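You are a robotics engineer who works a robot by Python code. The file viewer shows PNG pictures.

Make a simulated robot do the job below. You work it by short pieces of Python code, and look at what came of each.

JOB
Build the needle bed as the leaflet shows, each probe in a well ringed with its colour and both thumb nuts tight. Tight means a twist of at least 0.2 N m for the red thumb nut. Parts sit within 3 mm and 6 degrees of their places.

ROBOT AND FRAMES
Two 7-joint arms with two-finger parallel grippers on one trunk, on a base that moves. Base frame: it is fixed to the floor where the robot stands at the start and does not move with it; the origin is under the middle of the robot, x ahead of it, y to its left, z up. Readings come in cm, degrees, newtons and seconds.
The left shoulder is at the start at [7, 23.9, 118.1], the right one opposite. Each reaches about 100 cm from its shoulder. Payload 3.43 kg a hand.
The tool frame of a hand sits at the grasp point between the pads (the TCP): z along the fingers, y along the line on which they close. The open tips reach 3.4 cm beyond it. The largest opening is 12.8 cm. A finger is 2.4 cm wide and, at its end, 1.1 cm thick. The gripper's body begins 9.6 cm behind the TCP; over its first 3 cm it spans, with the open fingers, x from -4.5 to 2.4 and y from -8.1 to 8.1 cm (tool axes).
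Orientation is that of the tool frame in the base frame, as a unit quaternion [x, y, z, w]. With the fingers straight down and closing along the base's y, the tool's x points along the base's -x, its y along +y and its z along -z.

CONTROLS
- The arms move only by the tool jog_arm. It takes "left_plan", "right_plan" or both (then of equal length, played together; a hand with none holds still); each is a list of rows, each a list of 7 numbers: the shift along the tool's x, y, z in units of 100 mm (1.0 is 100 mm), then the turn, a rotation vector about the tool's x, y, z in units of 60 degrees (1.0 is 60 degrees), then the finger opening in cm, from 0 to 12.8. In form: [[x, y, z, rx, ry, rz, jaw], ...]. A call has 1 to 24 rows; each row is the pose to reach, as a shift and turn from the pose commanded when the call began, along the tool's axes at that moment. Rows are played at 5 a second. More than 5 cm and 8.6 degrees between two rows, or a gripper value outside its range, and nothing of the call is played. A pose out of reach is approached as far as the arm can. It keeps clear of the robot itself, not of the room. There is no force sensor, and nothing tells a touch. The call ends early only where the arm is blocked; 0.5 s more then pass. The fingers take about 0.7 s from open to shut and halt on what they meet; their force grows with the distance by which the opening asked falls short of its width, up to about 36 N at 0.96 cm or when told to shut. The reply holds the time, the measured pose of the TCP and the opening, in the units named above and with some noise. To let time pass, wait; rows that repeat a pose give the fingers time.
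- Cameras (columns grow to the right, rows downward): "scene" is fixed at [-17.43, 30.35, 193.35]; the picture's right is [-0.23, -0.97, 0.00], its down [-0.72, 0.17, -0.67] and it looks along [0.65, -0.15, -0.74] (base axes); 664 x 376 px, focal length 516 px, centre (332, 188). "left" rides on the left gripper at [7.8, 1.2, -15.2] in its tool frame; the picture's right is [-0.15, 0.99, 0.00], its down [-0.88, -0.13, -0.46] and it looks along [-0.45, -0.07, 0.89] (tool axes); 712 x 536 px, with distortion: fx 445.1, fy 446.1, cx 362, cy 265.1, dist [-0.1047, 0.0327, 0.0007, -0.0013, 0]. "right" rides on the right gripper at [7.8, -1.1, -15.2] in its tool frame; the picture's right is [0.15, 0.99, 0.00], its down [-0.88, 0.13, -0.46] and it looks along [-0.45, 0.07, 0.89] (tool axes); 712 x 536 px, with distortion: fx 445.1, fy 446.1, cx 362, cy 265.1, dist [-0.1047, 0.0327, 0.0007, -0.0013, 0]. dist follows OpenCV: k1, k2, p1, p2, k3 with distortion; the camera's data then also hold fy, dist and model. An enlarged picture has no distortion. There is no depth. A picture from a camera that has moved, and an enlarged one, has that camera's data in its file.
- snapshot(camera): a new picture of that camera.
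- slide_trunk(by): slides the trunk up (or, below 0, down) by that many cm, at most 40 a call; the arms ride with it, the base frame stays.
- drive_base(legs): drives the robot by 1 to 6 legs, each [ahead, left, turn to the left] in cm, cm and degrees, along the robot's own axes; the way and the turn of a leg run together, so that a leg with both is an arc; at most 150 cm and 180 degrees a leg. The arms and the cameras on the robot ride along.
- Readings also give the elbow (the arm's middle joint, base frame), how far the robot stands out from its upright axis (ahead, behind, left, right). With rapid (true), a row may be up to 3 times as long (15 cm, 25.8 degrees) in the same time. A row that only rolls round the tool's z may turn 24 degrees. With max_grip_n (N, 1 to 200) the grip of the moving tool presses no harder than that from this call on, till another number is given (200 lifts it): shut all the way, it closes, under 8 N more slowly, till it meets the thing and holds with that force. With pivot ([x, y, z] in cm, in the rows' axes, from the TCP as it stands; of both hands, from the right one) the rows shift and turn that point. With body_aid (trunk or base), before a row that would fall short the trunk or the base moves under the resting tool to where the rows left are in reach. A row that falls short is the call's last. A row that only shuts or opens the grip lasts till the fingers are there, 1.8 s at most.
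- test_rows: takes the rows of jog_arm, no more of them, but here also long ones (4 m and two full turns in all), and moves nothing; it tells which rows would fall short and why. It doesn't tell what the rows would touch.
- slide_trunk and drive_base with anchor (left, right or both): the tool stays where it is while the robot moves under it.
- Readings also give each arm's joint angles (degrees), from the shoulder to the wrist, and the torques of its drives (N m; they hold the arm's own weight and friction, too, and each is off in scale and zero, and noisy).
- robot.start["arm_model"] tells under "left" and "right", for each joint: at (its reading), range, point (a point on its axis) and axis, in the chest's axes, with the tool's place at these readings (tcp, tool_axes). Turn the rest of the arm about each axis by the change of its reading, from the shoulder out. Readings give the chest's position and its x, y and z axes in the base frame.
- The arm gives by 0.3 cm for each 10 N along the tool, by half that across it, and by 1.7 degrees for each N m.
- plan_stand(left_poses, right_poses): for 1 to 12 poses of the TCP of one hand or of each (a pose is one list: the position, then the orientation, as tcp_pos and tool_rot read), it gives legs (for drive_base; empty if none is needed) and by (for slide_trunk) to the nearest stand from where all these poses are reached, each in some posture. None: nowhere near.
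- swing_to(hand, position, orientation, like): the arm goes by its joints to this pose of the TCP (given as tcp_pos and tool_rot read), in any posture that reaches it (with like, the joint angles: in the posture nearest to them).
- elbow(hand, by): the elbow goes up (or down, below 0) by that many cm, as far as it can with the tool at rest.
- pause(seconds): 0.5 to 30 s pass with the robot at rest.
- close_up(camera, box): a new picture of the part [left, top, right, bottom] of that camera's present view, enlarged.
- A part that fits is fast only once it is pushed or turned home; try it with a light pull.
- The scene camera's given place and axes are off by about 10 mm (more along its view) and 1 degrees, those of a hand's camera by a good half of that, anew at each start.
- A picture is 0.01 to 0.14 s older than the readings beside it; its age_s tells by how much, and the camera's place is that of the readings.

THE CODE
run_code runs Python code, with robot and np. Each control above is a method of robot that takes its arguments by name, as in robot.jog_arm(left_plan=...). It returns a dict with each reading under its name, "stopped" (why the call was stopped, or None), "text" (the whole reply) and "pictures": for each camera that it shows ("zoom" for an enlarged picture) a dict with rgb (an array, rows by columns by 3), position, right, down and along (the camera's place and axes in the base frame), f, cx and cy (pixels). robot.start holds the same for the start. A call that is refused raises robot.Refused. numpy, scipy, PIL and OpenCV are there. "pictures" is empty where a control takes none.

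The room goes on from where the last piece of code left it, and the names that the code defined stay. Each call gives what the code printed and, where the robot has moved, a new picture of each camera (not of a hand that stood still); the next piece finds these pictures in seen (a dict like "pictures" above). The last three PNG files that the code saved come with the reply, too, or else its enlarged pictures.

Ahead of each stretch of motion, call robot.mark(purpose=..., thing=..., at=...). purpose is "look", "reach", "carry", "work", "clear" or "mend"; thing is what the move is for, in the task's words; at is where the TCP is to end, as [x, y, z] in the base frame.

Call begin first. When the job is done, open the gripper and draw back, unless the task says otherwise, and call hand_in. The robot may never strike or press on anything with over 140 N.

Request:
begin()

```text
The code runs in /workdir/runs/start0.
t: 0.0
left_tcp_pos: [36.46, 24.96, 114.26]
left_tool_rot: [0.0, 1.0, 0.0, -0.002]
left_gripper_width: 12.8
left_joint angles: [93.9, 49.2, -51.3, 136.9, -55.5, 115.0, -83.6]
left_joint torques: [16.61, -0.93, 6.76, -3.95, -0.05, 0.18, 0.13]
left_elbow: [36.99, 54.8, 122.24]
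right_tcp_pos: [51.06, -11.14, 115.75]
right_tool_rot: [0.001, 1.0, 0.001, -0.001]
right_gripper_width: 12.81
right_joint angles: [106.3, 30.2, -76.5, 109.2, -69.1, 105.1, -96.5]
right_joint torques: [22.9, -0.23, 8.12, -3.14, 0.14, 0.28, -0.01]
right_elbow: [44.01, -42.84, 129.77]
trunk travel left (down, up): [-66.1, 27.9]
robot x, y, heading: [-0.22, -0.1, 0.2]
stands out: [55.6, 29.9, 63.1, 50.0]
chest position: [0.35, 0.12, 118.08]
chest axes: [[1.0, 0.0, -0.0038], [0.0, 1.0, -0.0006], [0.0038, 0.0006, 1.0]]
at 0 s; pictures: scene, right, left
```

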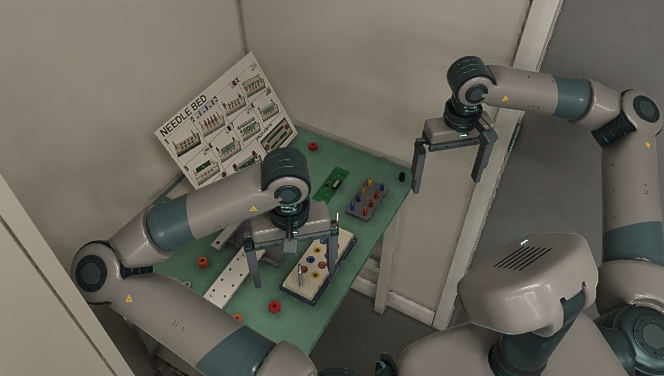

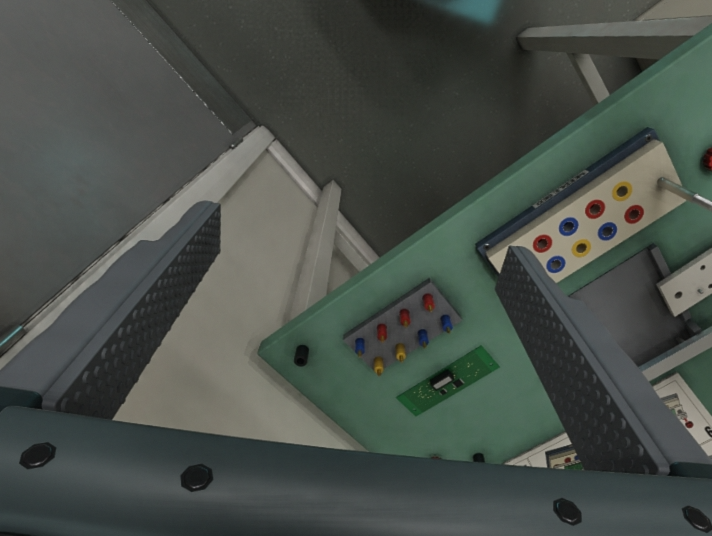

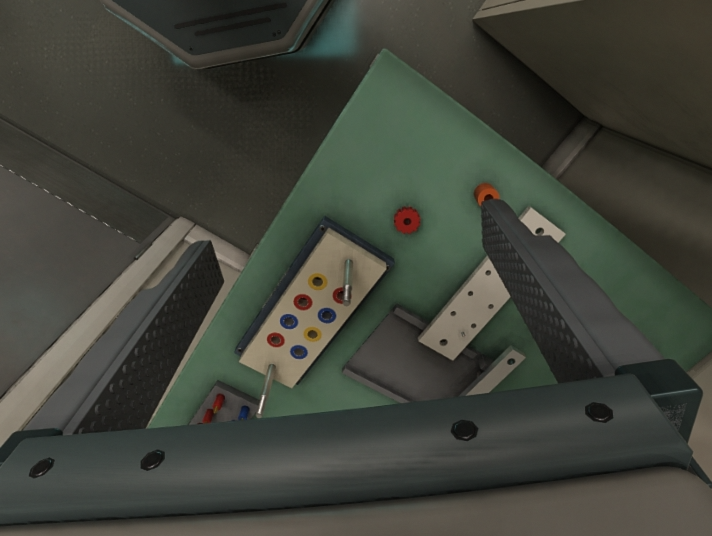

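```python
from PIL import Image
import cv2, os
print(robot.start.keys())
for k,v in robot.start['pictures'].items():
    print(k,{a:b for a,b in v.items() if a!='rgb'})
def save(p,name):
    Image.fromarray(p['rgb'] if isinstance(p,dict) else p).save(name)
r=robot.close_up(camera='scene',box=[145,45,305,200])
print(r['text'])
z=r['pictures']['zoom']; print(z['rgb'].shape, {a:b for a,b in z.items() if a!='rgb'})
save(z,'leaf.png')
print(robot.start['arm_model'])
```

```text
dict_keys(['stopped', 'text', 't', 'left_tcp_pos', 'left_tool_rot', 'left_gripper_width', 'left_joint angles', 'left_joint torques', 'left_elbow', 'right_tcp_pos', 'right_tool_rot', 'right_gripper_width', 'right_joint angles', 'right_joint torques', 'right_elbow', 'trunk travel left (down, up)', 'robot x, y, heading', 'stands out', 'chest position', 'chest axes', 'pictures', 'arm_model'])
scene {'position': array([-17.43,  30.35, 193.35]), 'right': array([-0.2285, -0.9736,  0.    ]), 'down': array([-0.7205,  0.1691, -0.6726]), 'along': array([ 0.6548, -0.1537, -0.74  ]), 'f': 516.5, 'cx': 332.0, 'cy': 188.0, 'age_s': 0.069}
right {'position': array([ 43.35, -12.09, 130.97]), 'right': array([-0.1471,  0.9891, -0.001 ]), 'down': array([0.8812, 0.1315, 0.4541]), 'along': array([ 0.4493,  0.0659, -0.891 ]), 'f': 445.1, 'cx': 362.0, 'cy': 265.1, 'fy': 446.1, 'dist': array([-0.1047,  0.0327,  0.0007, -0.0013,  0.    ]), 'model': 'radial', 'age_s': 0.047}
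left {'position': array([ 28.75,  26.11, 129.64]), 'right': array([ 0.1476,  0.989 , -0.0012]), 'down': array([ 0.8805, -0.1309,  0.4557]), 'along': array([ 0.4505, -0.0683, -0.8901]), 'f': 445.1, 'cx': 362.0, 'cy': 265.1, 'fy': 446.1, 'dist': array([-0.1047,  0.0327,  0.0007, -0.0013,  0.    ]), 'model': 'radial', 'age_s': 0.016}
2.43 times; it has an f, cx and cy of its own
(376, 664, 3) {'position': array([-17.43,  30.35, 193.35]), 'right': array([-0.2285, -0.9736,  0.    ]), 'down': array([-0.7205,  0.1691, -0.6726]), 'along': array([ 0.6548, -0.1537, -0.74  ]), 'f': 1253.0, 'cx': 591.6, 'cy': 346.9, 'age_s': 0.069}
{'left': {'at': [93.91, 49.24, -51.26, 136.87, -55.53, 114.98, -83.63], 'range': [[-66.0, 170.0], [-23.0, 147.0], [-147.0, 147.0], [2.0, 144.0], [-164.0, 164.0], [-115.0, 115.0], [-172.0, 172.0]], 'point': [[6.55, 16.26, 0.07], [6.55, 23.87, 0.08], [14.92, 33.61, 0.68], [36.23, 54.66, 4.28], [37.86, 45.43, 10.51], [35.5, 24.8, 20.15], [35.54, 24.8, 14.65]], 'axis': [[0.0, -1.0, -0.0006], [-0.0719, -0.0006, 0.9974], [-0.6513, -0.7574, -0.0474], [0.5289, -0.4082, -0.7441], [0.1032, 0.9012, -0.421], [0.9938, -0.1108, 0.0065], [-0.0066, -0.0006, 1.0]], 'slides': [False, False, False, False, False, False, False], 'tcp': [35.66, 24.81, -3.45], 'tool_axes': [[-1.0, -0.0001, -0.0066], [-0.0001, 1.0, 0.0006], [0.0066, 0.0006, -1.0]]}, 'right': {'at': [106.28, 30.16, -76.53, 109.17, -69.08, 105.11, -96.52], 'range': [[-66.0, 170.0], [-23.0, 147.0], [-147.0, 147.0], [2.0, 144.0], [-164.0, 164.0], [-115.0, 115.0], [-172.0, 172.0]], 'point': [[6.55, -16.4, 0.05], [6.55, -24.01, 0.05], [17.2, -30.47, 3.2], [43.38, -42.8, 11.74], [47.53, -33.12, 15.7], [50.0, -11.17, 21.7], [50.03, -11.17, 16.2]], 'axis': [[0.0, -1.0, -0.0006], [0.284, 0.0006, -0.9588], [0.829, -0.5026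, 0.2453], [-0.3884, -0.2019, 0.8991], [0.1079, 0.959, 0.262], [-0.9935, 0.1136, -0.0066], [0.0067, 0.0005, -1.0]], 'slides': [False, False, False, False, False, False, False], 'tcp': [50.15, -11.16, -1.9], 'tool_axes': [[-1.0, 0.0, -0.0067], [0.0, 1.0, 0.0005], [0.0067, 0.0005, -1.0]]}}
at 0 s; pictures: leaf.png
```

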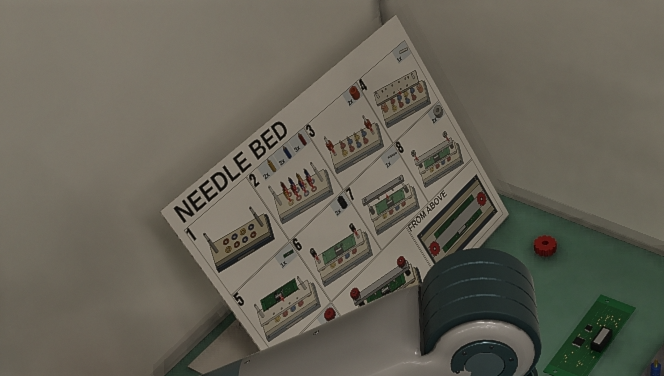

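```python
def zoom(cam,box,name=None,up=1):
    r=robot.close_up(camera=cam,box=box)
    z=r['pictures']['zoom']
    if name:
        im=Image.fromarray(z['rgb'])
        if up!=1: im=im.resize((int(im.width*up),int(im.height*up)),Image.LANCZOS)
        im.save(name)
    return z
# mosaic of the leaflet at 6x
def mosaic(cam,x0,y0,nx,ny):
    W,H=(664,376) if cam=='scene' else (712,536)
    w,h=W/6,H/6
    rows=[]
    for j in range(ny):
        rows.append(np.hstack([zoom(cam,[x0+i*w,y0+j*h,x0+(i+1)*w,y0+(j+1)*h])['rgb'] for i in range(nx)]))
    return np.vstack(rows)
M=mosaic('scene',130,45,2,3)
print(M.shape)
save(M,'leaf_m.png')
```

```text
(1128, 1328, 3)
at 0 s; pictures: leaf_m.png
```

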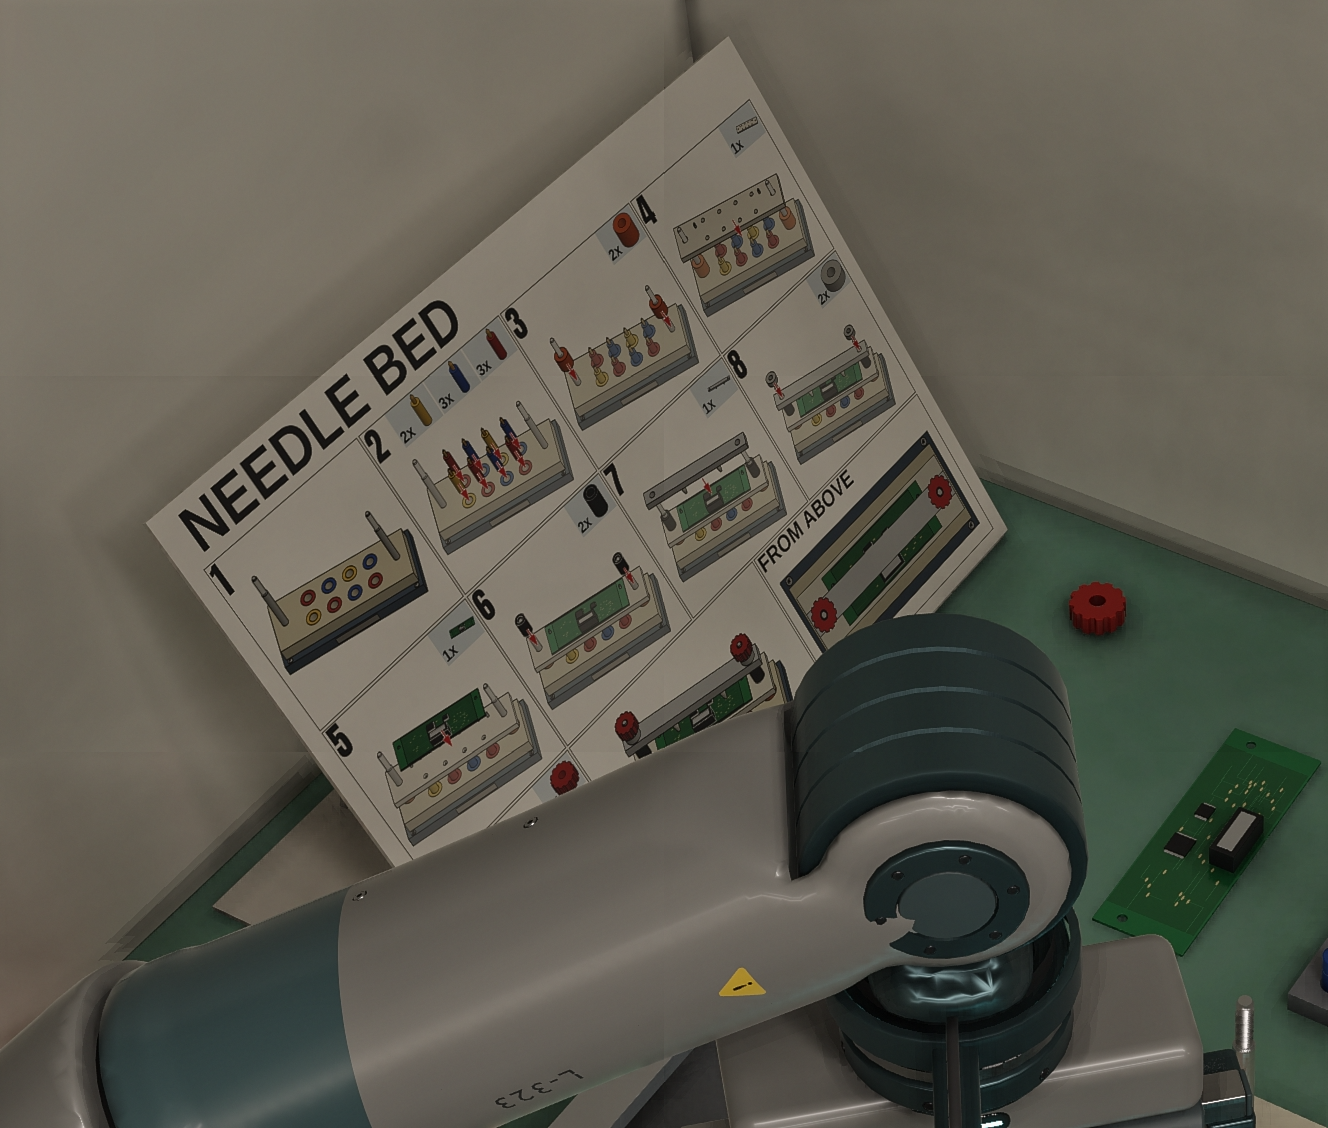

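```python
src=np.float32([[147,522],[729,37],[1007,533],[425,893]])
# 4th corner estimated
dst=np.float32([[0,0],[1500,0],[1500,1060],[0,1060]])
# estimate 4th corner: left edge through (147,522),(400,865); bottom edge through (1007,533),(935,612)
def inter(a,b,c,d):
    l1=np.cross([*a,1],[*b,1]); l2=np.cross([*c,1],[*d,1]); p=np.cross(l1,l2); return p[:2]/p[2]
p4=inter((147,522),(400,865),(1007,533),(935,612)); print(p4)
src[3]=p4
Hm=cv2.getPerspectiveTransform(src,dst)
R=cv2.warpPerspective(M,Hm,(1500,1060),flags=cv2.INTER_CUBIC)
R=np.clip(R.astype(float)*1.7,0,255).astype(np.uint8)
save(R,'leaf_r.png')
M2=mosaic('scene',170,130,2,3)
save(np.clip(M2*1.4,0,255).astype(np.uint8),'bench.png')
M3=mosaic('scene',280,120,2,3)
save(np.clip(M3*1.4,0,255).astype(np.uint8),'bench2.png')
```

```text
[ 536.16805049 1049.60727794]
at 0 s; pictures: leaf_r.png, bench.png, bench2.png
```

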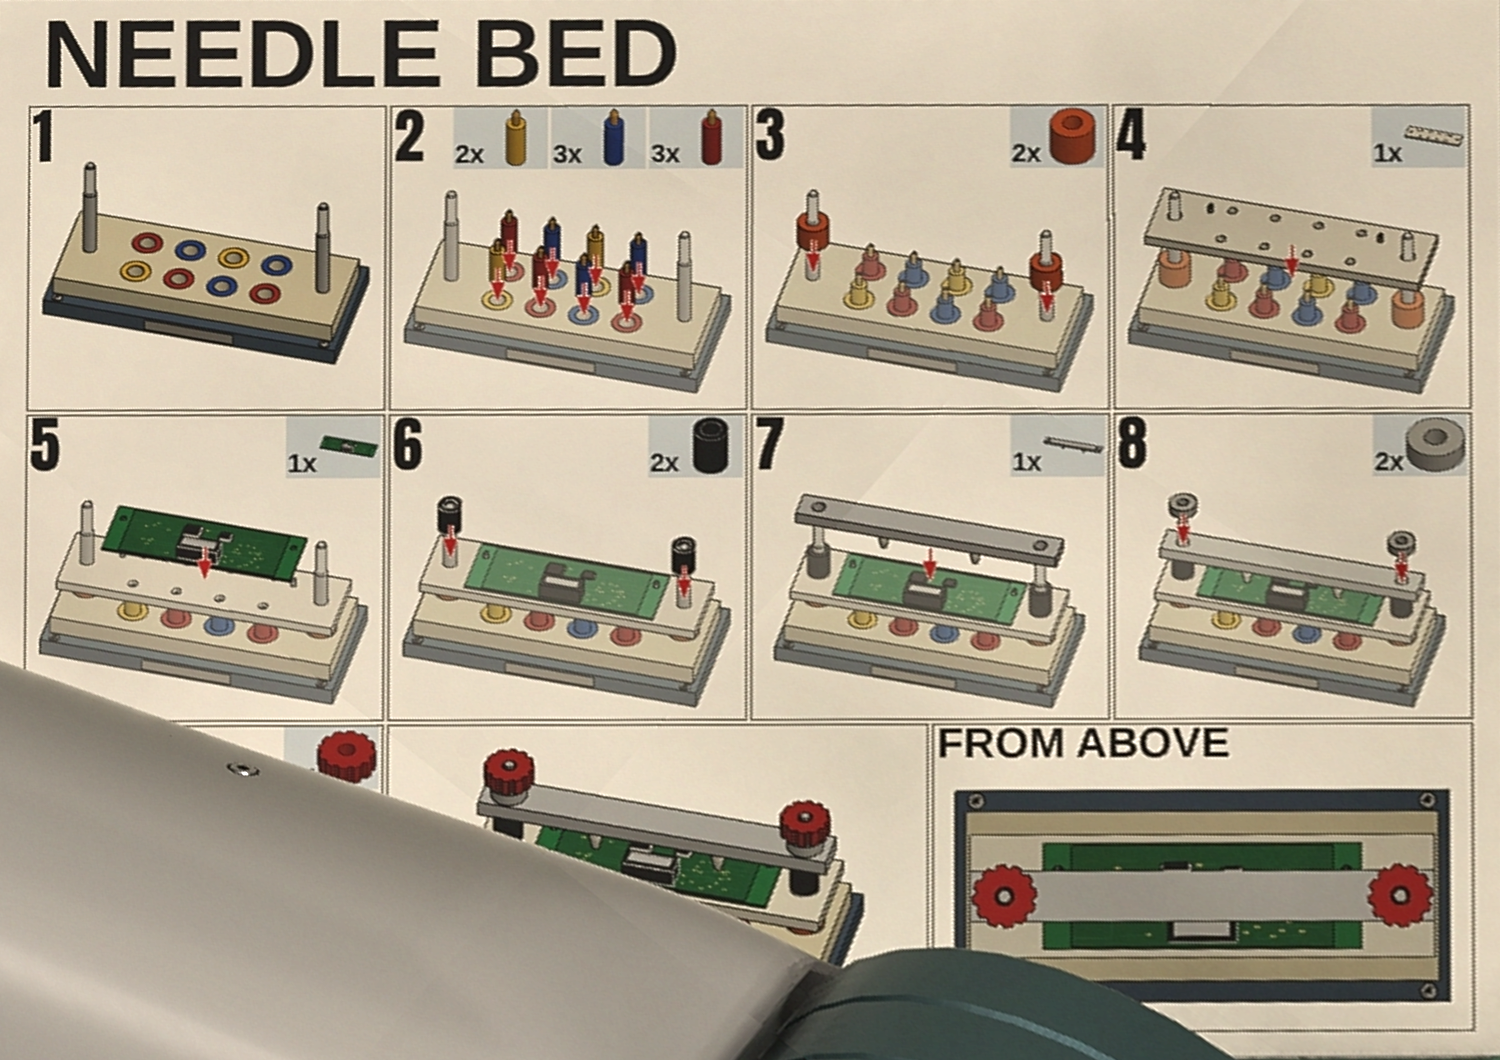

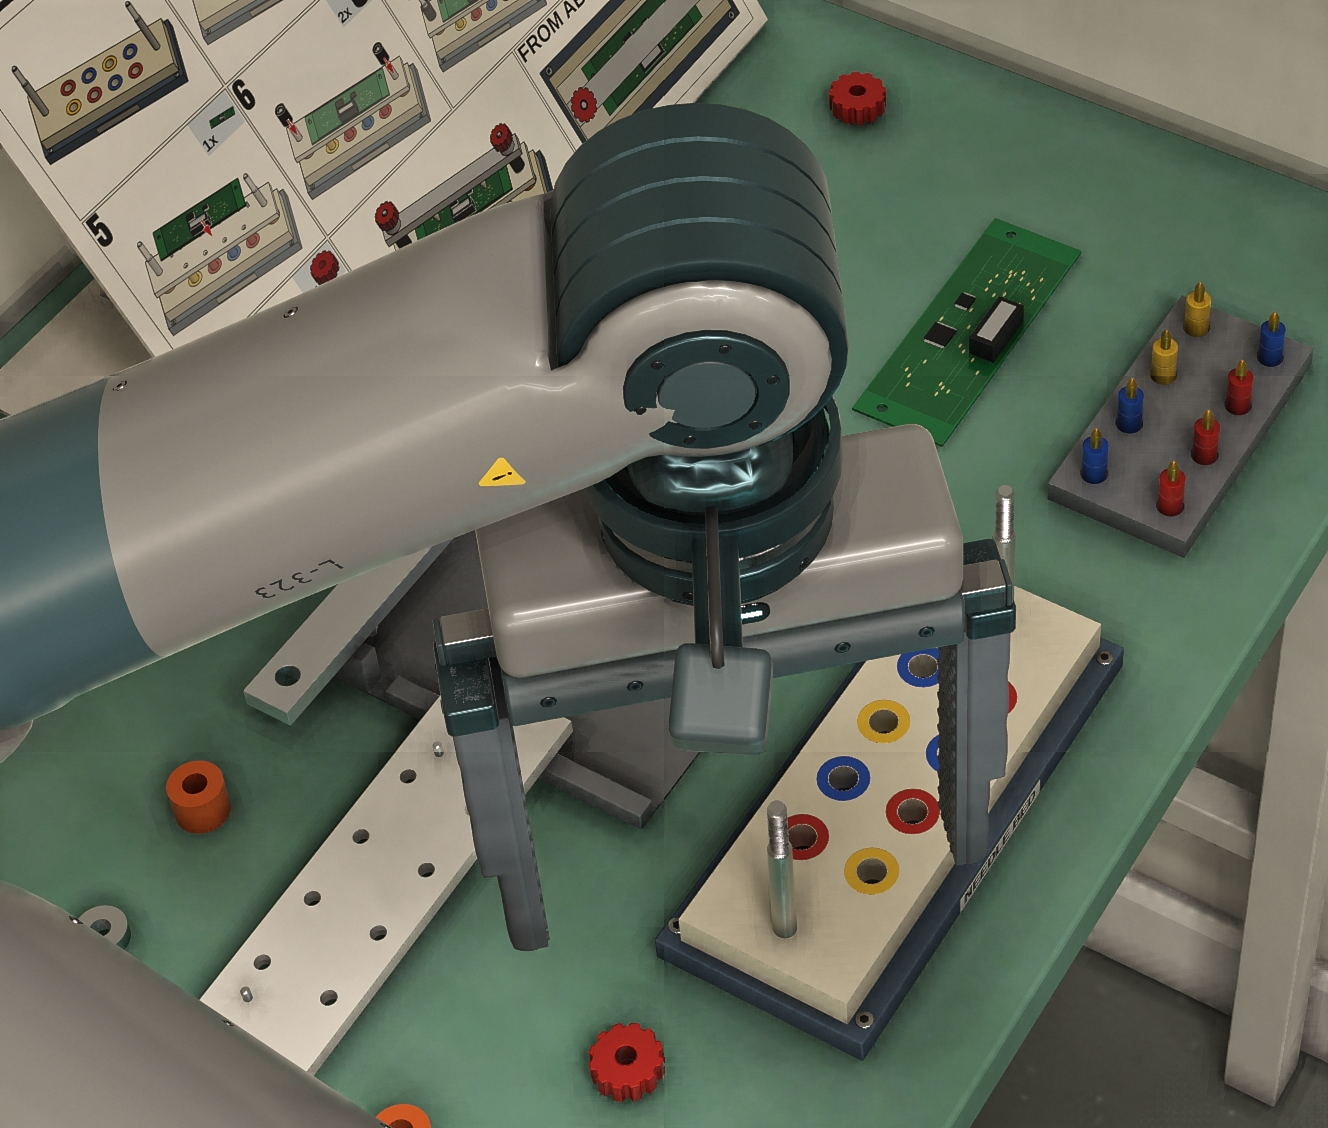

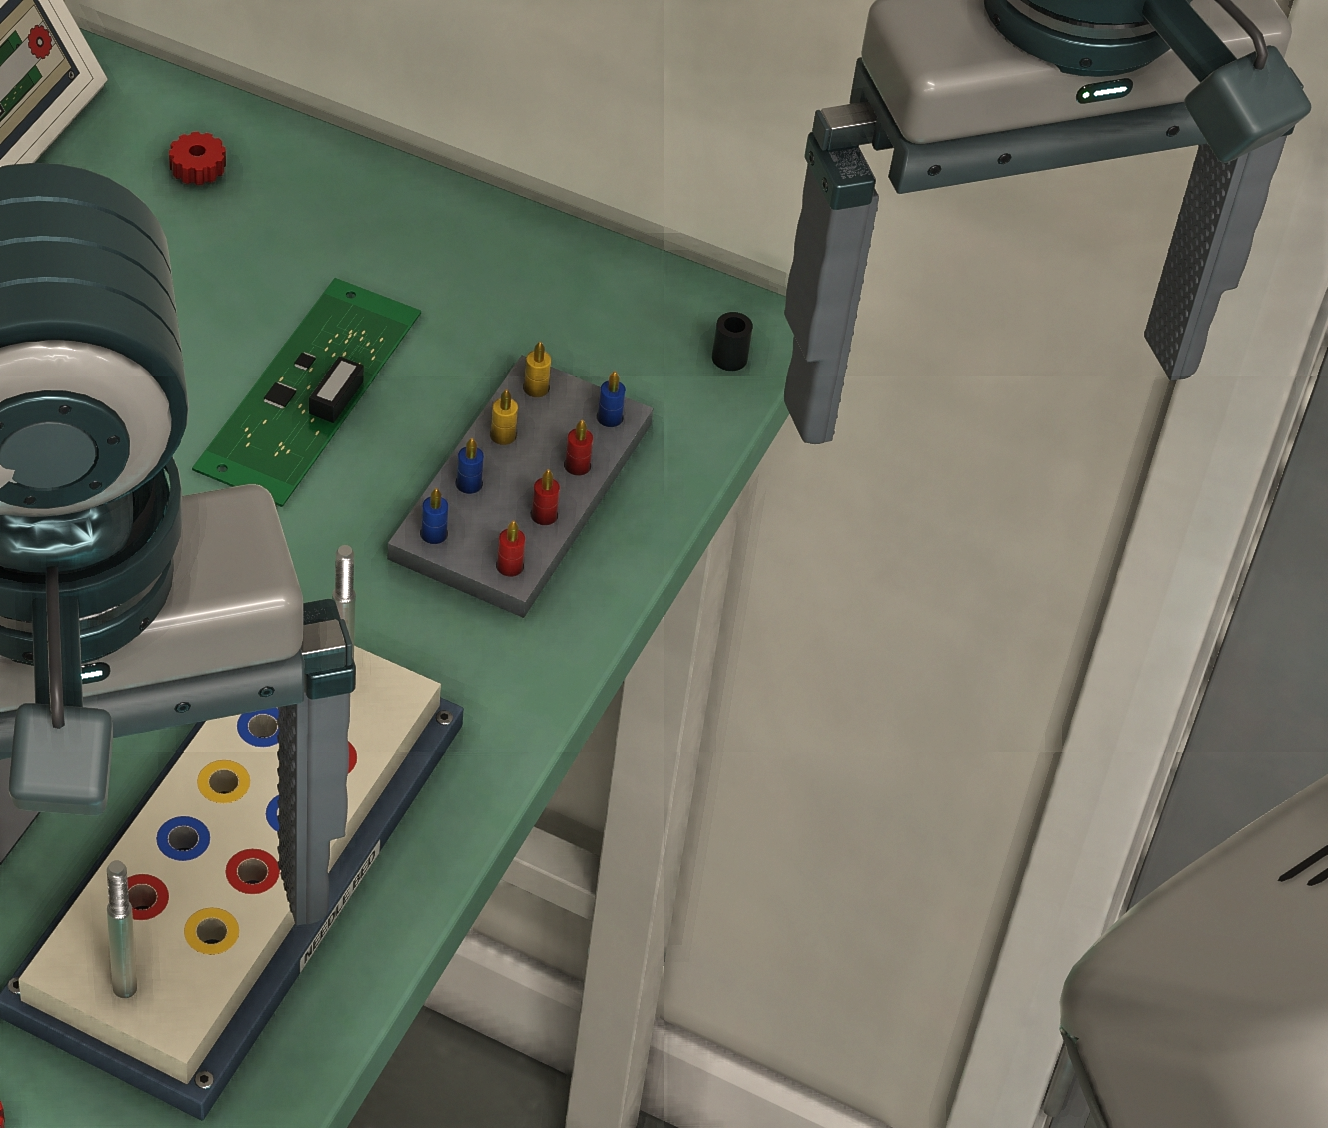

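```python
def mosaic2(cam,x0,y0,nx,ny,Z=6):
    W,H=(664,376) if cam=='scene' else (712,536)
    w,h=W/Z,H/Z
    rows=[];z0=None
    for j in range(ny):
        row=[]
        for i in range(nx):
            z=zoom(cam,[x0+i*w,y0+j*h,x0+(i+1)*w,y0+(j+1)*h])
            print(i,j,{a:(np.round(b,3) if not isinstance(b,str) else b) for a,b in z.items() if a!='rgb'})
            row.append(z['rgb'])
        rows.append(np.hstack(row))
    return np.vstack(rows)
zl=zoom('left',[200,160,600,460],'l0.png',2)
print({a:b for a,b in zl.items() if a!='rgb'})
zr=zoom('right',[270,110,712,470],'r0.png',2)
print({a:b for a,b in zr.items() if a!='rgb'})
```

```text
{'position': array([ 28.75,  26.11, 129.64]), 'right': array([ 0.1476,  0.989 , -0.0012]), 'down': array([ 0.8805, -0.1309,  0.4557]), 'along': array([ 0.4505, -0.0683, -0.8901]), 'f': 760.3, 'cx': 285.0, 'cy': 188.2, 'age_s': 0.016}
{'position': array([ 43.35, -12.09, 130.97]), 'right': array([-0.1471,  0.9891, -0.001 ]), 'down': array([0.8812, 0.1315, 0.4541]), 'along': array([ 0.4493,  0.0659, -0.891 ]), 'f': 620.8, 'cx': 162.7, 'cy': 231.9, 'age_s': 0.047}
at 0 s; pictures: l0.png, r0.png
```

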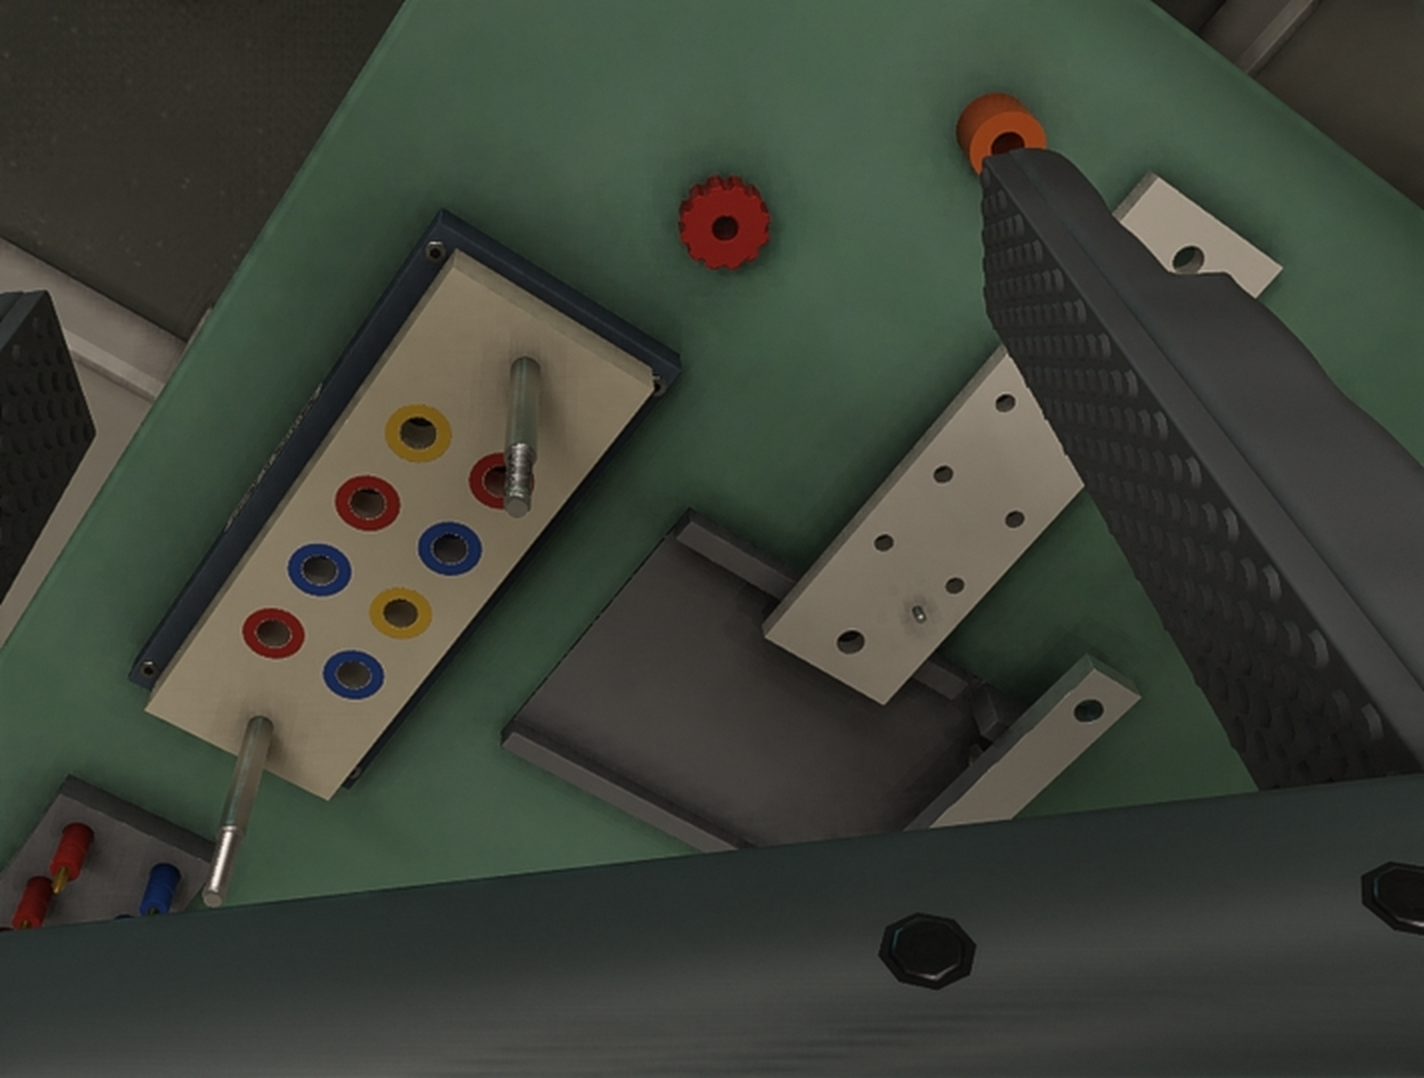

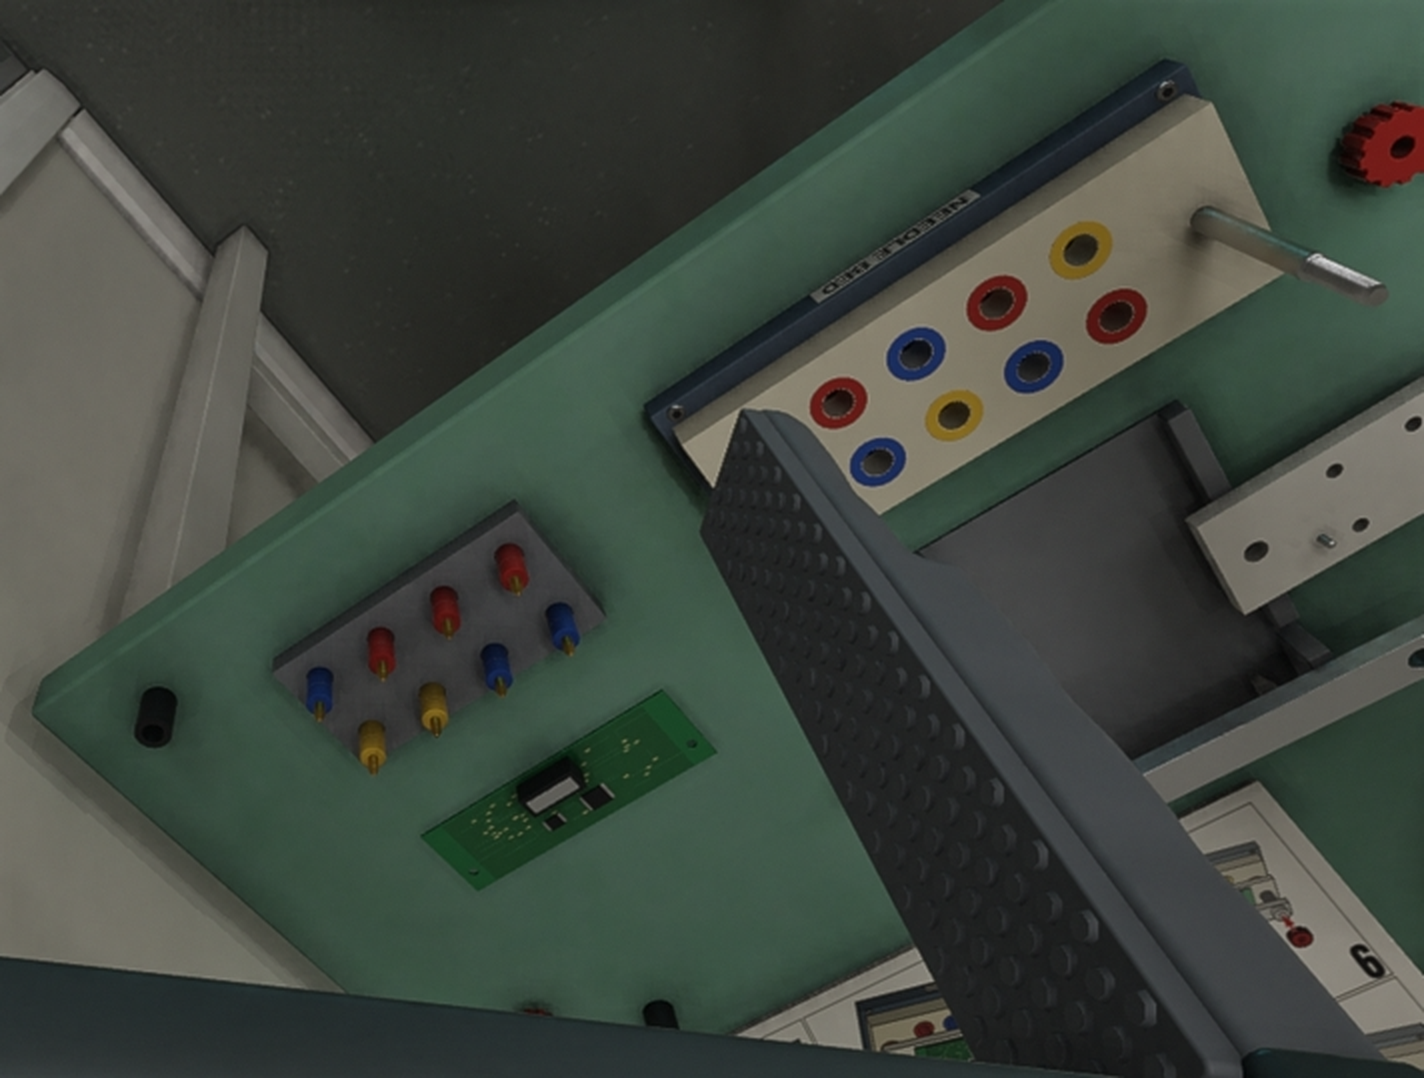

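```python
from scipy.spatial.transform import Rotation as Rot
np.set_printoptions(precision=3,suppress=True,linewidth=160)
def ray(p,u,v):
    if 'dist' in p:
        K=np.array([[p['f'],0,p['cx']],[0,p['fy'],p['cy']],[0,0,1]])
        x,y=cv2.undistortPoints(np.array([[[u,v]]],float),K,np.array(p['dist']))[0,0]
    else:
        x=(u-p['cx'])/p['f']; y=(v-p['cy'])/p['f']
    d=x*p['right']+y*p['down']+p['along']
    return np.array(p['position'],float),d/np.linalg.norm(d)
def tri(rays):
    A=np.zeros((3,3));b=np.zeros(3)
    for o,d in rays:
        Pm=np.eye(3)-np.outer(d,d);A+=Pm;b+=Pm@o
    X=np.linalg.solve(A,b)
    return X,np.array([np.linalg.norm(np.cross(X-o,d)) for o,d in rays])
def onz(r,z):
    o,d=r; return o+d*(z-o[2])/d[2]
S0=robot.start['pictures']['scene']
def sb(u,v): return ray(S0,170+u/6,130+v/6)
def sb2(u,v): return ray(S0,280+u/6,120+v/6)
def L0(u,v): return ray(zl,u/2,v/2)
def R0(u,v): return ray(zr,u/2,v/2)
pts={'Yf':[sb(871,871),L0(418,433),R0(1080,250)],
'Rf':[sb(912,811),L0(367,503),R0(996,302)],
'Bb':[sb(843,778),L0(449,548),R0(1033,366)],
'Yb':[sb(883,720),L0(400,612),R0(954,415)],
'Bb2':[sb(922,665),L0(353,675),R0(878,461)],
'post1top':[sb(777,807),L0(516,505),R0(1377,293)],
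'post2top':[sb(1005,491),L0(213,898)],
'nut1':[sb(626,1055),L0(725,228),R0(1402,147)],
'screw1':[sb(865,1019),L0(435,251),R0(1166,90)],
'screw2':[sb(1104,657),L0(148,668),R0(676,412)],
'plate hole a':[sb(407,776),L0(955,585),R0(1360,524)],
'plate hole b':[sb(360,836),L0(1014,519)],
'plate hole c':[sb(378,933),L0(943,474),R0(1413,424)],
'plate hole d':[sb(329,997),L0(1005,402)],
'plate hole e':[sb(426,870),L0(883,542),R0(1334,470)],
'plate big':[L0(850,641),R0(1256,551)],
'bar hole':[sb(288,676),L0(1088,710)],
'pcb h1':[sb(881,407),R0(692,743)],
'pcb h2':[sb(1010,234),R0(474,872)],
'black1':[sb2(734,321),R0(153,732)],
'probe R':[sb2(513,523),R0(518,592),L0(59,892)],
'probe Y':[sb2(540,344),R0(374,771)],
'tray c':[sb(643,815),L0(680,535),R0(1160,415)],
}
for k,v in pts.items():
    print(k,*tri(v))
for i in range(6):
    r=robot.snapshot(camera='left')
    if i==0: print(r.keys(), r['text'])
    print(r['pictures']['left']['position'],r['pictures']['left']['along'],r.get('left_tcp_pos'),r.get('left_tool_rot'))
```

```text
Yf [52.503 18.021 84.845] [1.087 0.748 0.816]
Rf [54.962 15.726 84.854] [1.074 0.717 0.79 ]
Bb [57.248 18.185 84.861] [1.086 0.712 0.839]
Yb [59.733 15.914 84.871] [1.056 0.669 0.846]
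Bb2 [62.192 13.635 84.896] [1.074 0.646 0.821]
post1top [50.551 21.932 93.6  ] [1.03  0.673 0.841]
post2top [59.495 11.104 97.908] [0.257 0.257]
nut1 [47.276 29.17  83.32 ] [1.082 0.862 0.872]
screw1 [46.65  19.593 83.303] [1.029 0.778 0.758]
screw2 [61.991  5.478 83.188] [1.041 0.607 0.787]
plate hole a [62.685 36.117 83.291] [1.119 0.828 0.947]
plate hole b [65.69  39.578 74.369] [0.519 0.519]
plate hole c [58.167 37.421 81.107] [2.714 2.276 1.46 ]
plate hole d [71.369 44.007 53.432] [1.083 1.083]
plate hole e [60.617 34.997 81.434] [2.766 2.246 1.433]
plate big [64.343 31.339 84.741] [0.548 0.548]
bar hole [70.711 41.085 80.798] [0.743 0.743]
pcb h1 [80.58  12.14  80.839] [0.911 0.911]
pcb h2 [90.717  3.11  80.813] [1.011 1.011]
black1 [ 83.424 -14.849  81.597] [0.802 0.802]
probe R [69.984  0.214 85.957] [1.101 0.815 0.474]
probe Y [81.664 -4.075 84.484] [0.902 0.902]
tray c [59.592 26.422 81.89 ] [1.346 0.99  0.834]
dict_keys(['stopped', 'text', 'taken', 'pictures']) taken
[ 28.75  26.11 129.64] [ 0.451 -0.068 -0.89 ] None None
[ 28.75  26.11 129.64] [ 0.451 -0.068 -0.89 ] None None
[ 28.75  26.11 129.64] [ 0.451 -0.068 -0.89 ] None None
[ 28.75  26.11 129.64] [ 0.451 -0.068 -0.89 ] None None
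[ 28.75  26.11 129.64] [ 0.451 -0.068 -0.89 ] None None
[ 28.75  26.11 129.64] [ 0.451 -0.068 -0.89 ] None None
at 0 s; pictures: none, as the robot has not moved
```

```python
Lp=robot.start['pictures']['left'];Rp=robot.start['pictures']['right']
for n,p in (('s',S0),('l',Lp),('r',Rp)):
    im=np.clip(p['rgb']*1.5,0,255).astype(np.uint8)
    Image.fromarray(im).resize((im.shape[1]*2,im.shape[0]*2),Image.LANCZOS).save(f'full_{n}.png')
```

```text
at 0 s; pictures: full_s.png, full_l.png, full_r.png
```

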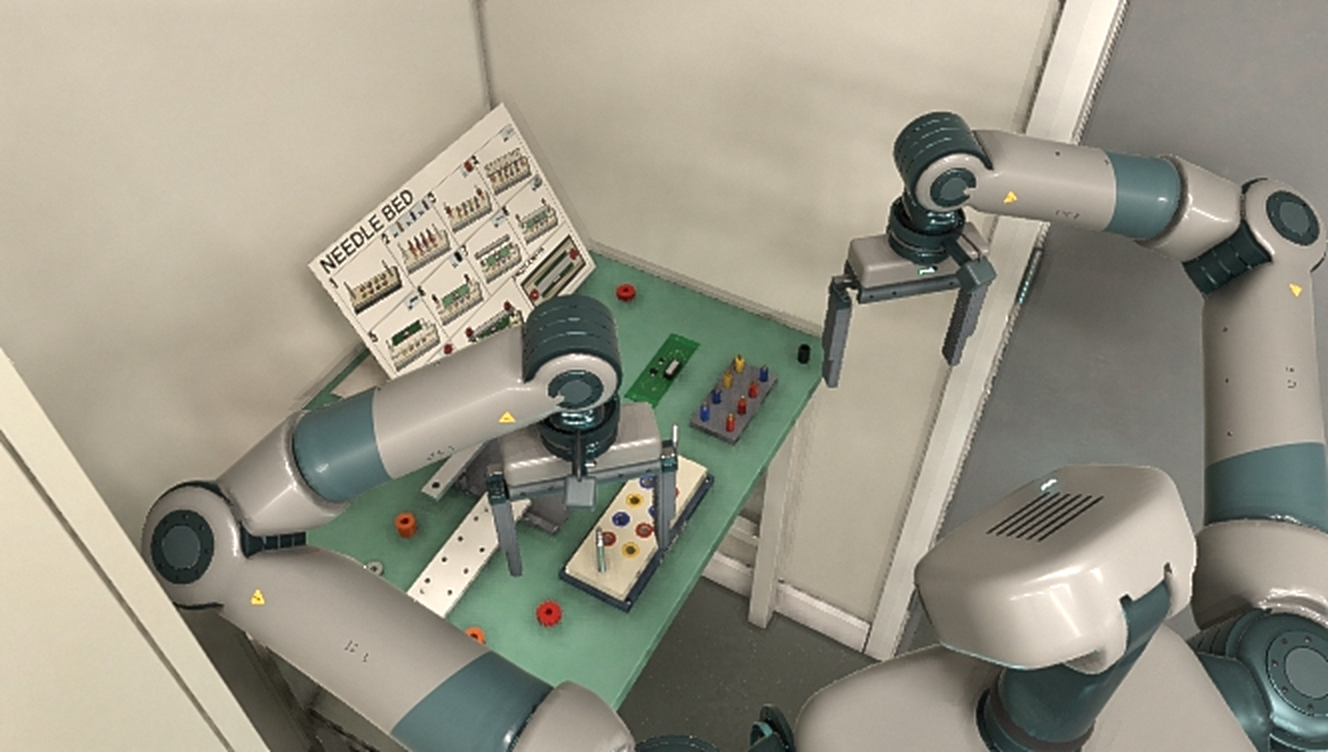

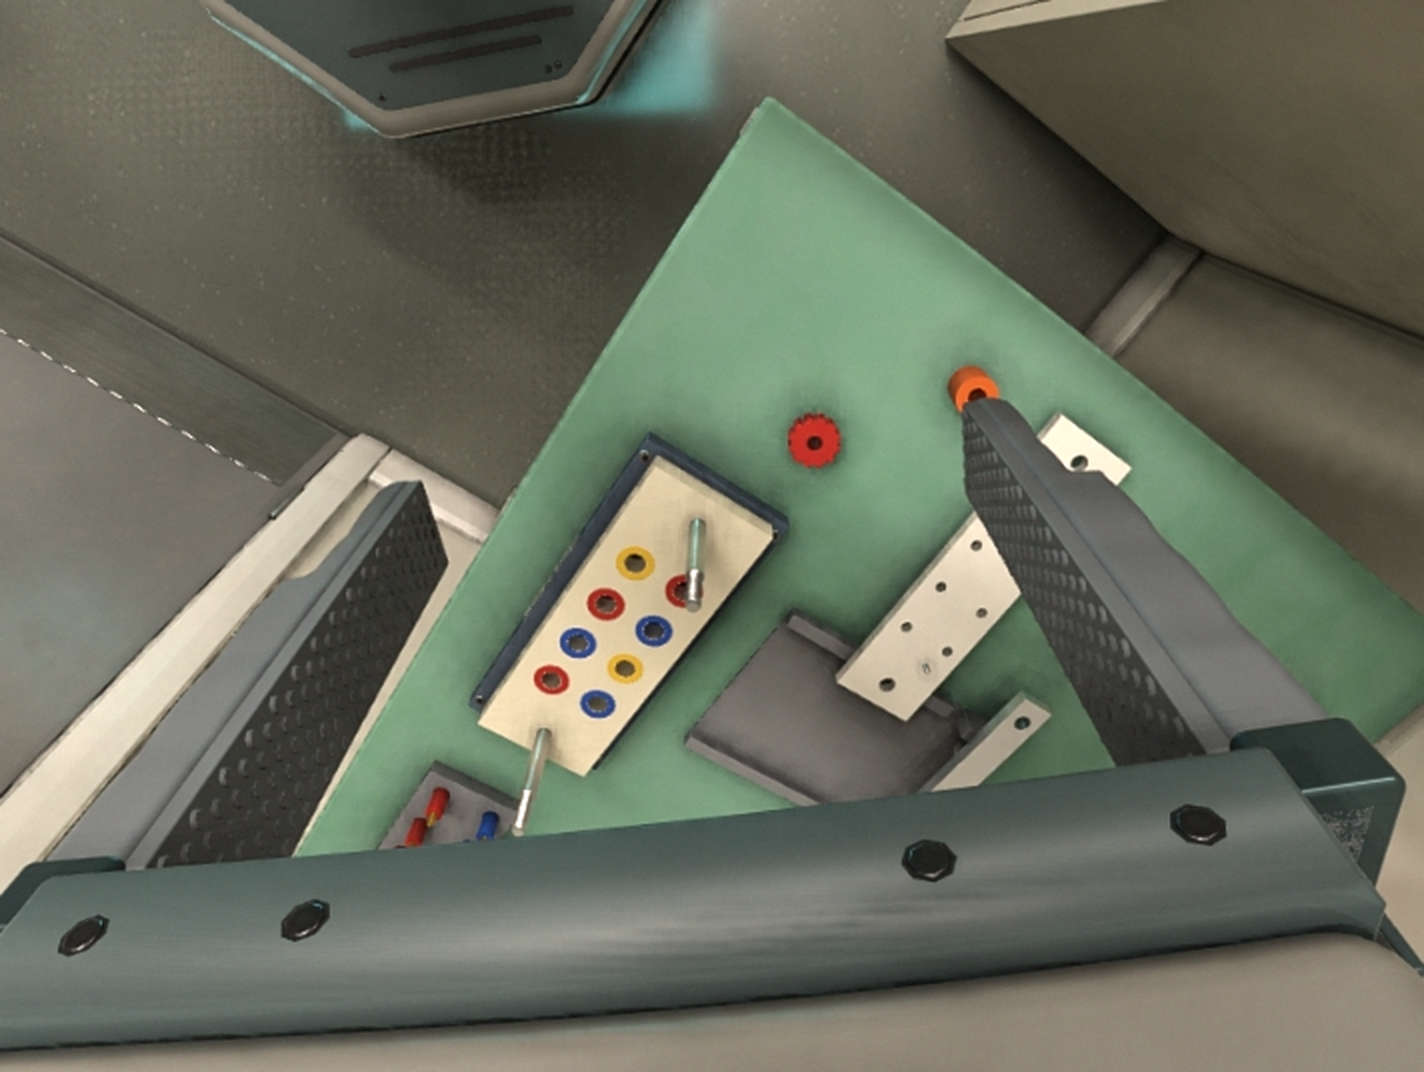

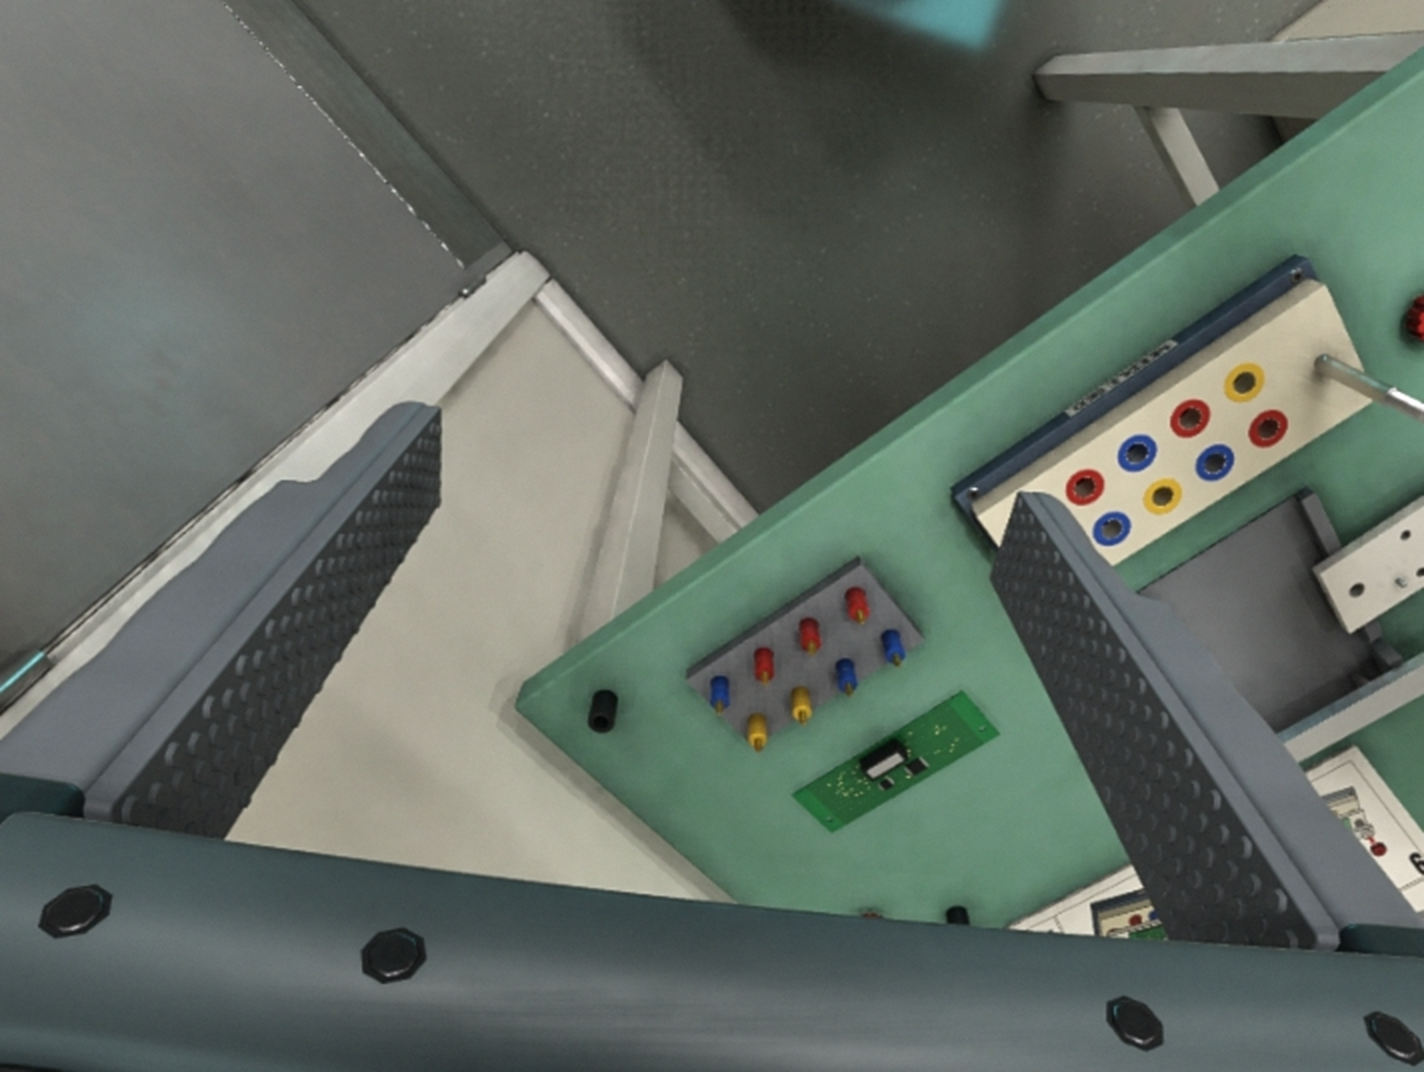

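```python
def FS(u,v): return ray(S0,u/2,v/2)
def FL(u,v): return ray(Lp,u/2,v/2)
def FR(u,v): return ray(Rp,u/2,v/2)
th=np.radians(47.3)
eA=np.array([np.cos(th),np.sin(th),0]); eL=np.array([-np.sin(th),np.cos(th),0])
def B(P): return np.array([P@eA,P@eL,P[2]])
zt=81.0
for n,r,z in [('bench FL',FL(768,100),zt),('bench FR',FR(516,706),zt),('bench FR s',FS(828,342),zt),('bench BR',FS(592,247),zt),('bench back',FS(300,420),zt),('bench back l',FL(1380,745),zt),
 ('door floor r',FR(520,252),0),('door floor l',FL(360,434),0),('door floor s',FS(880,660),0),('skirt',FR(755,512),0),('sill',FR(295,0),0),('sill l',FL(0,230),0),
 ('cab corner',FL(947,42),0),('cab back',FL(1168,232),0),('cab front',FL(968,0),0),('base corner',FL(390,138),10),('base c2',FL(590,103),10),
 ('nut2',FS(626,290),82.5),('black2',FR(958,912),82),('orange1',FS(405,520),83),('orange2',FL(975,390),83),('washer',FS(374,569),82),('nut1',FS(548,611),82.5),
 ('black1',FS(803,349),83),('leaf BR',FS(597,266),81),('leaf BL',FR(1355,747),81),('probeR',FS(731,415),85),('probeB',FS(764,366),85),('probeY',FS(740,357),85),('probeB2',FS(705,404),85),
 ('pcb',FS(663,369),81),('Yf',FS(630,550),84.5),('Bb2',FS(647,482),84.5)]:
    P=onz(r,z); print(n,P,B(P))
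print('scene cam',B(S0['position']))
for k in ['left_elbow','right_elbow','left_tcp_pos','right_tcp_pos']: print(k,B(np.array(robot.start[k])))
```

```text
bench FL [29.734 28.154 81.   ] [40.855 -2.758 81.   ]
bench FR [ 84.49  -20.891  81.   ] [ 41.944 -76.26   81.   ]
bench FR s [ 83.084 -18.767  81.   ] [ 42.552 -73.787  81.   ]
bench BR [112.851  12.032  81.   ] [ 85.373 -74.776  81.   ]
bench back [85.562 59.082 81.   ] [101.445 -22.814  81.   ]
bench back l [78.376 68.333 81.   ] [103.371 -11.259  81.   ]
door floor r [ 69.223 -38.132   0.   ] [ 18.921 -76.733   0.   ]
door floor l [ 69.09  -38.072   0.   ] [ 18.874 -76.594   0.   ]
door floor s [ 68.056 -34.619   0.   ] [ 20.711 -73.493   0.   ]
skirt [105.35    2.119   0.   ] [ 73.001 -75.986   0.   ]
sill [ 40.02  -69.978   0.   ] [-24.287 -76.868   0.   ]
sill l [ 29.33  -82.241   0.   ] [-40.55  -77.328   0.   ]
cab corner [27.419 55.888  0.   ] [59.668 17.751  0.   ]
cab back [56.06  86.699  0.   ] [101.734  17.596   0.   ]
cab front [22.734 58.927  0.   ] [58.724 23.255  0.   ]
base corner [ 27.974 -16.643  10.   ] [  6.74  -31.845  10.   ]
base c2 [28.194  9.313 10.   ] [ 25.964 -14.405  10.   ]
nut2 [99.77   8.964 82.5  ] [ 74.248 -67.244  82.5  ]
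black2 [99.713 15.568 82.   ] [ 79.063 -62.723  82.   ]
orange1 [63.524 45.435 83.   ] [ 76.47  -15.872  83.   ]
orange2 [45.826 37.485 83.   ] [58.625 -8.258 83.   ]
washer [57.733 49.801 82.   ] [75.751 -8.655 82.   ]
nut1 [46.69  29.617 82.5  ] [ 53.429 -14.228  82.5  ]
black1 [ 80.771 -13.814  83.   ] [ 44.623 -68.728  83.   ]
leaf BR [108.026  12.102  81.   ] [ 82.152 -71.183  81.   ]
leaf BL [79.765 42.184 81.   ] [ 85.095 -30.013  81.   ]
probeR [69.316  0.557 85.   ] [ 47.416 -50.564  85.   ]
probeB [77.059 -6.519 85.   ] [ 47.468 -61.052  85.   ]
probeY [79.545 -3.667 85.   ] [ 51.25  -60.945  85.   ]
probeB2 [72.053  3.52  85.   ] [ 51.45  -50.566  85.   ]
pcb [83.38   6.839 81.   ] [ 61.571 -56.64   81.   ]
Yf [51.577 18.465 84.5  ] [ 48.547 -25.383  84.5  ]
Bb2 [61.229 14.161 84.5  ] [ 51.93  -35.395  84.5  ]
scene cam [ 10.484  33.392 193.35 ]
left_elbow [ 65.358   9.979 122.24 ]
right_elbow [ -1.638 -61.396 129.77 ]
left_tcp_pos [ 43.069  -9.868 114.26 ]
right_tcp_pos [ 26.44  -45.079 115.75 ]
at 0 s; pictures: none, as the robot has not moved
```

```python
r=robot.test_rows(left_plan=[[-1.5,-1.0,2.5,0,0,0.7,3]])
print(r)
def Bi(a,l,z): return a*eA+l*eL+np.array([0,0,z])
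def Rdown(yaw):  # yaw in deg, base frame; camera side at -x for yaw 0
    return Rot.from_euler('z',yaw,degrees=True)*Rot.from_quat([0,1,0,0])
def pose(a,l,z,yaw): return list(Bi(a,l,z))+list(Rdown(yaw).as_quat())
P=[pose(74.2,-67.2,84.5,-42.7),pose(79,-62.7,84.5,-42.7),pose(44.6,-68.7,84.5,-42.7),pose(75.7,-8.7,84.5,-42.7),pose(53.4,-14.2,84.5,-42.7),pose(50.3,-22.3,100,-42.7),pose(50.3,-38.5,100,-42.7)]
r=robot.plan_stand(left_poses=P); print(r)
import inspect
print([m for m in dir(robot) if not m.startswith('_')])
```

```text
{'stopped': None, 'text': 'every row is in reach', 'every row is in reach': '', 'pictures': {}}
{'stopped': None, 'text': 'legs: [[30.0, -22.5, 0.0], [0.0, 0.0, -15.0]]\nby: -20.0', 'legs': [[30.0, -22.5, 0.0], [0.0, 0.0, -15.0]], 'by': -20.0, 'pictures': {}}
['Refused', 'start']
at 0 s; pictures: scene
```

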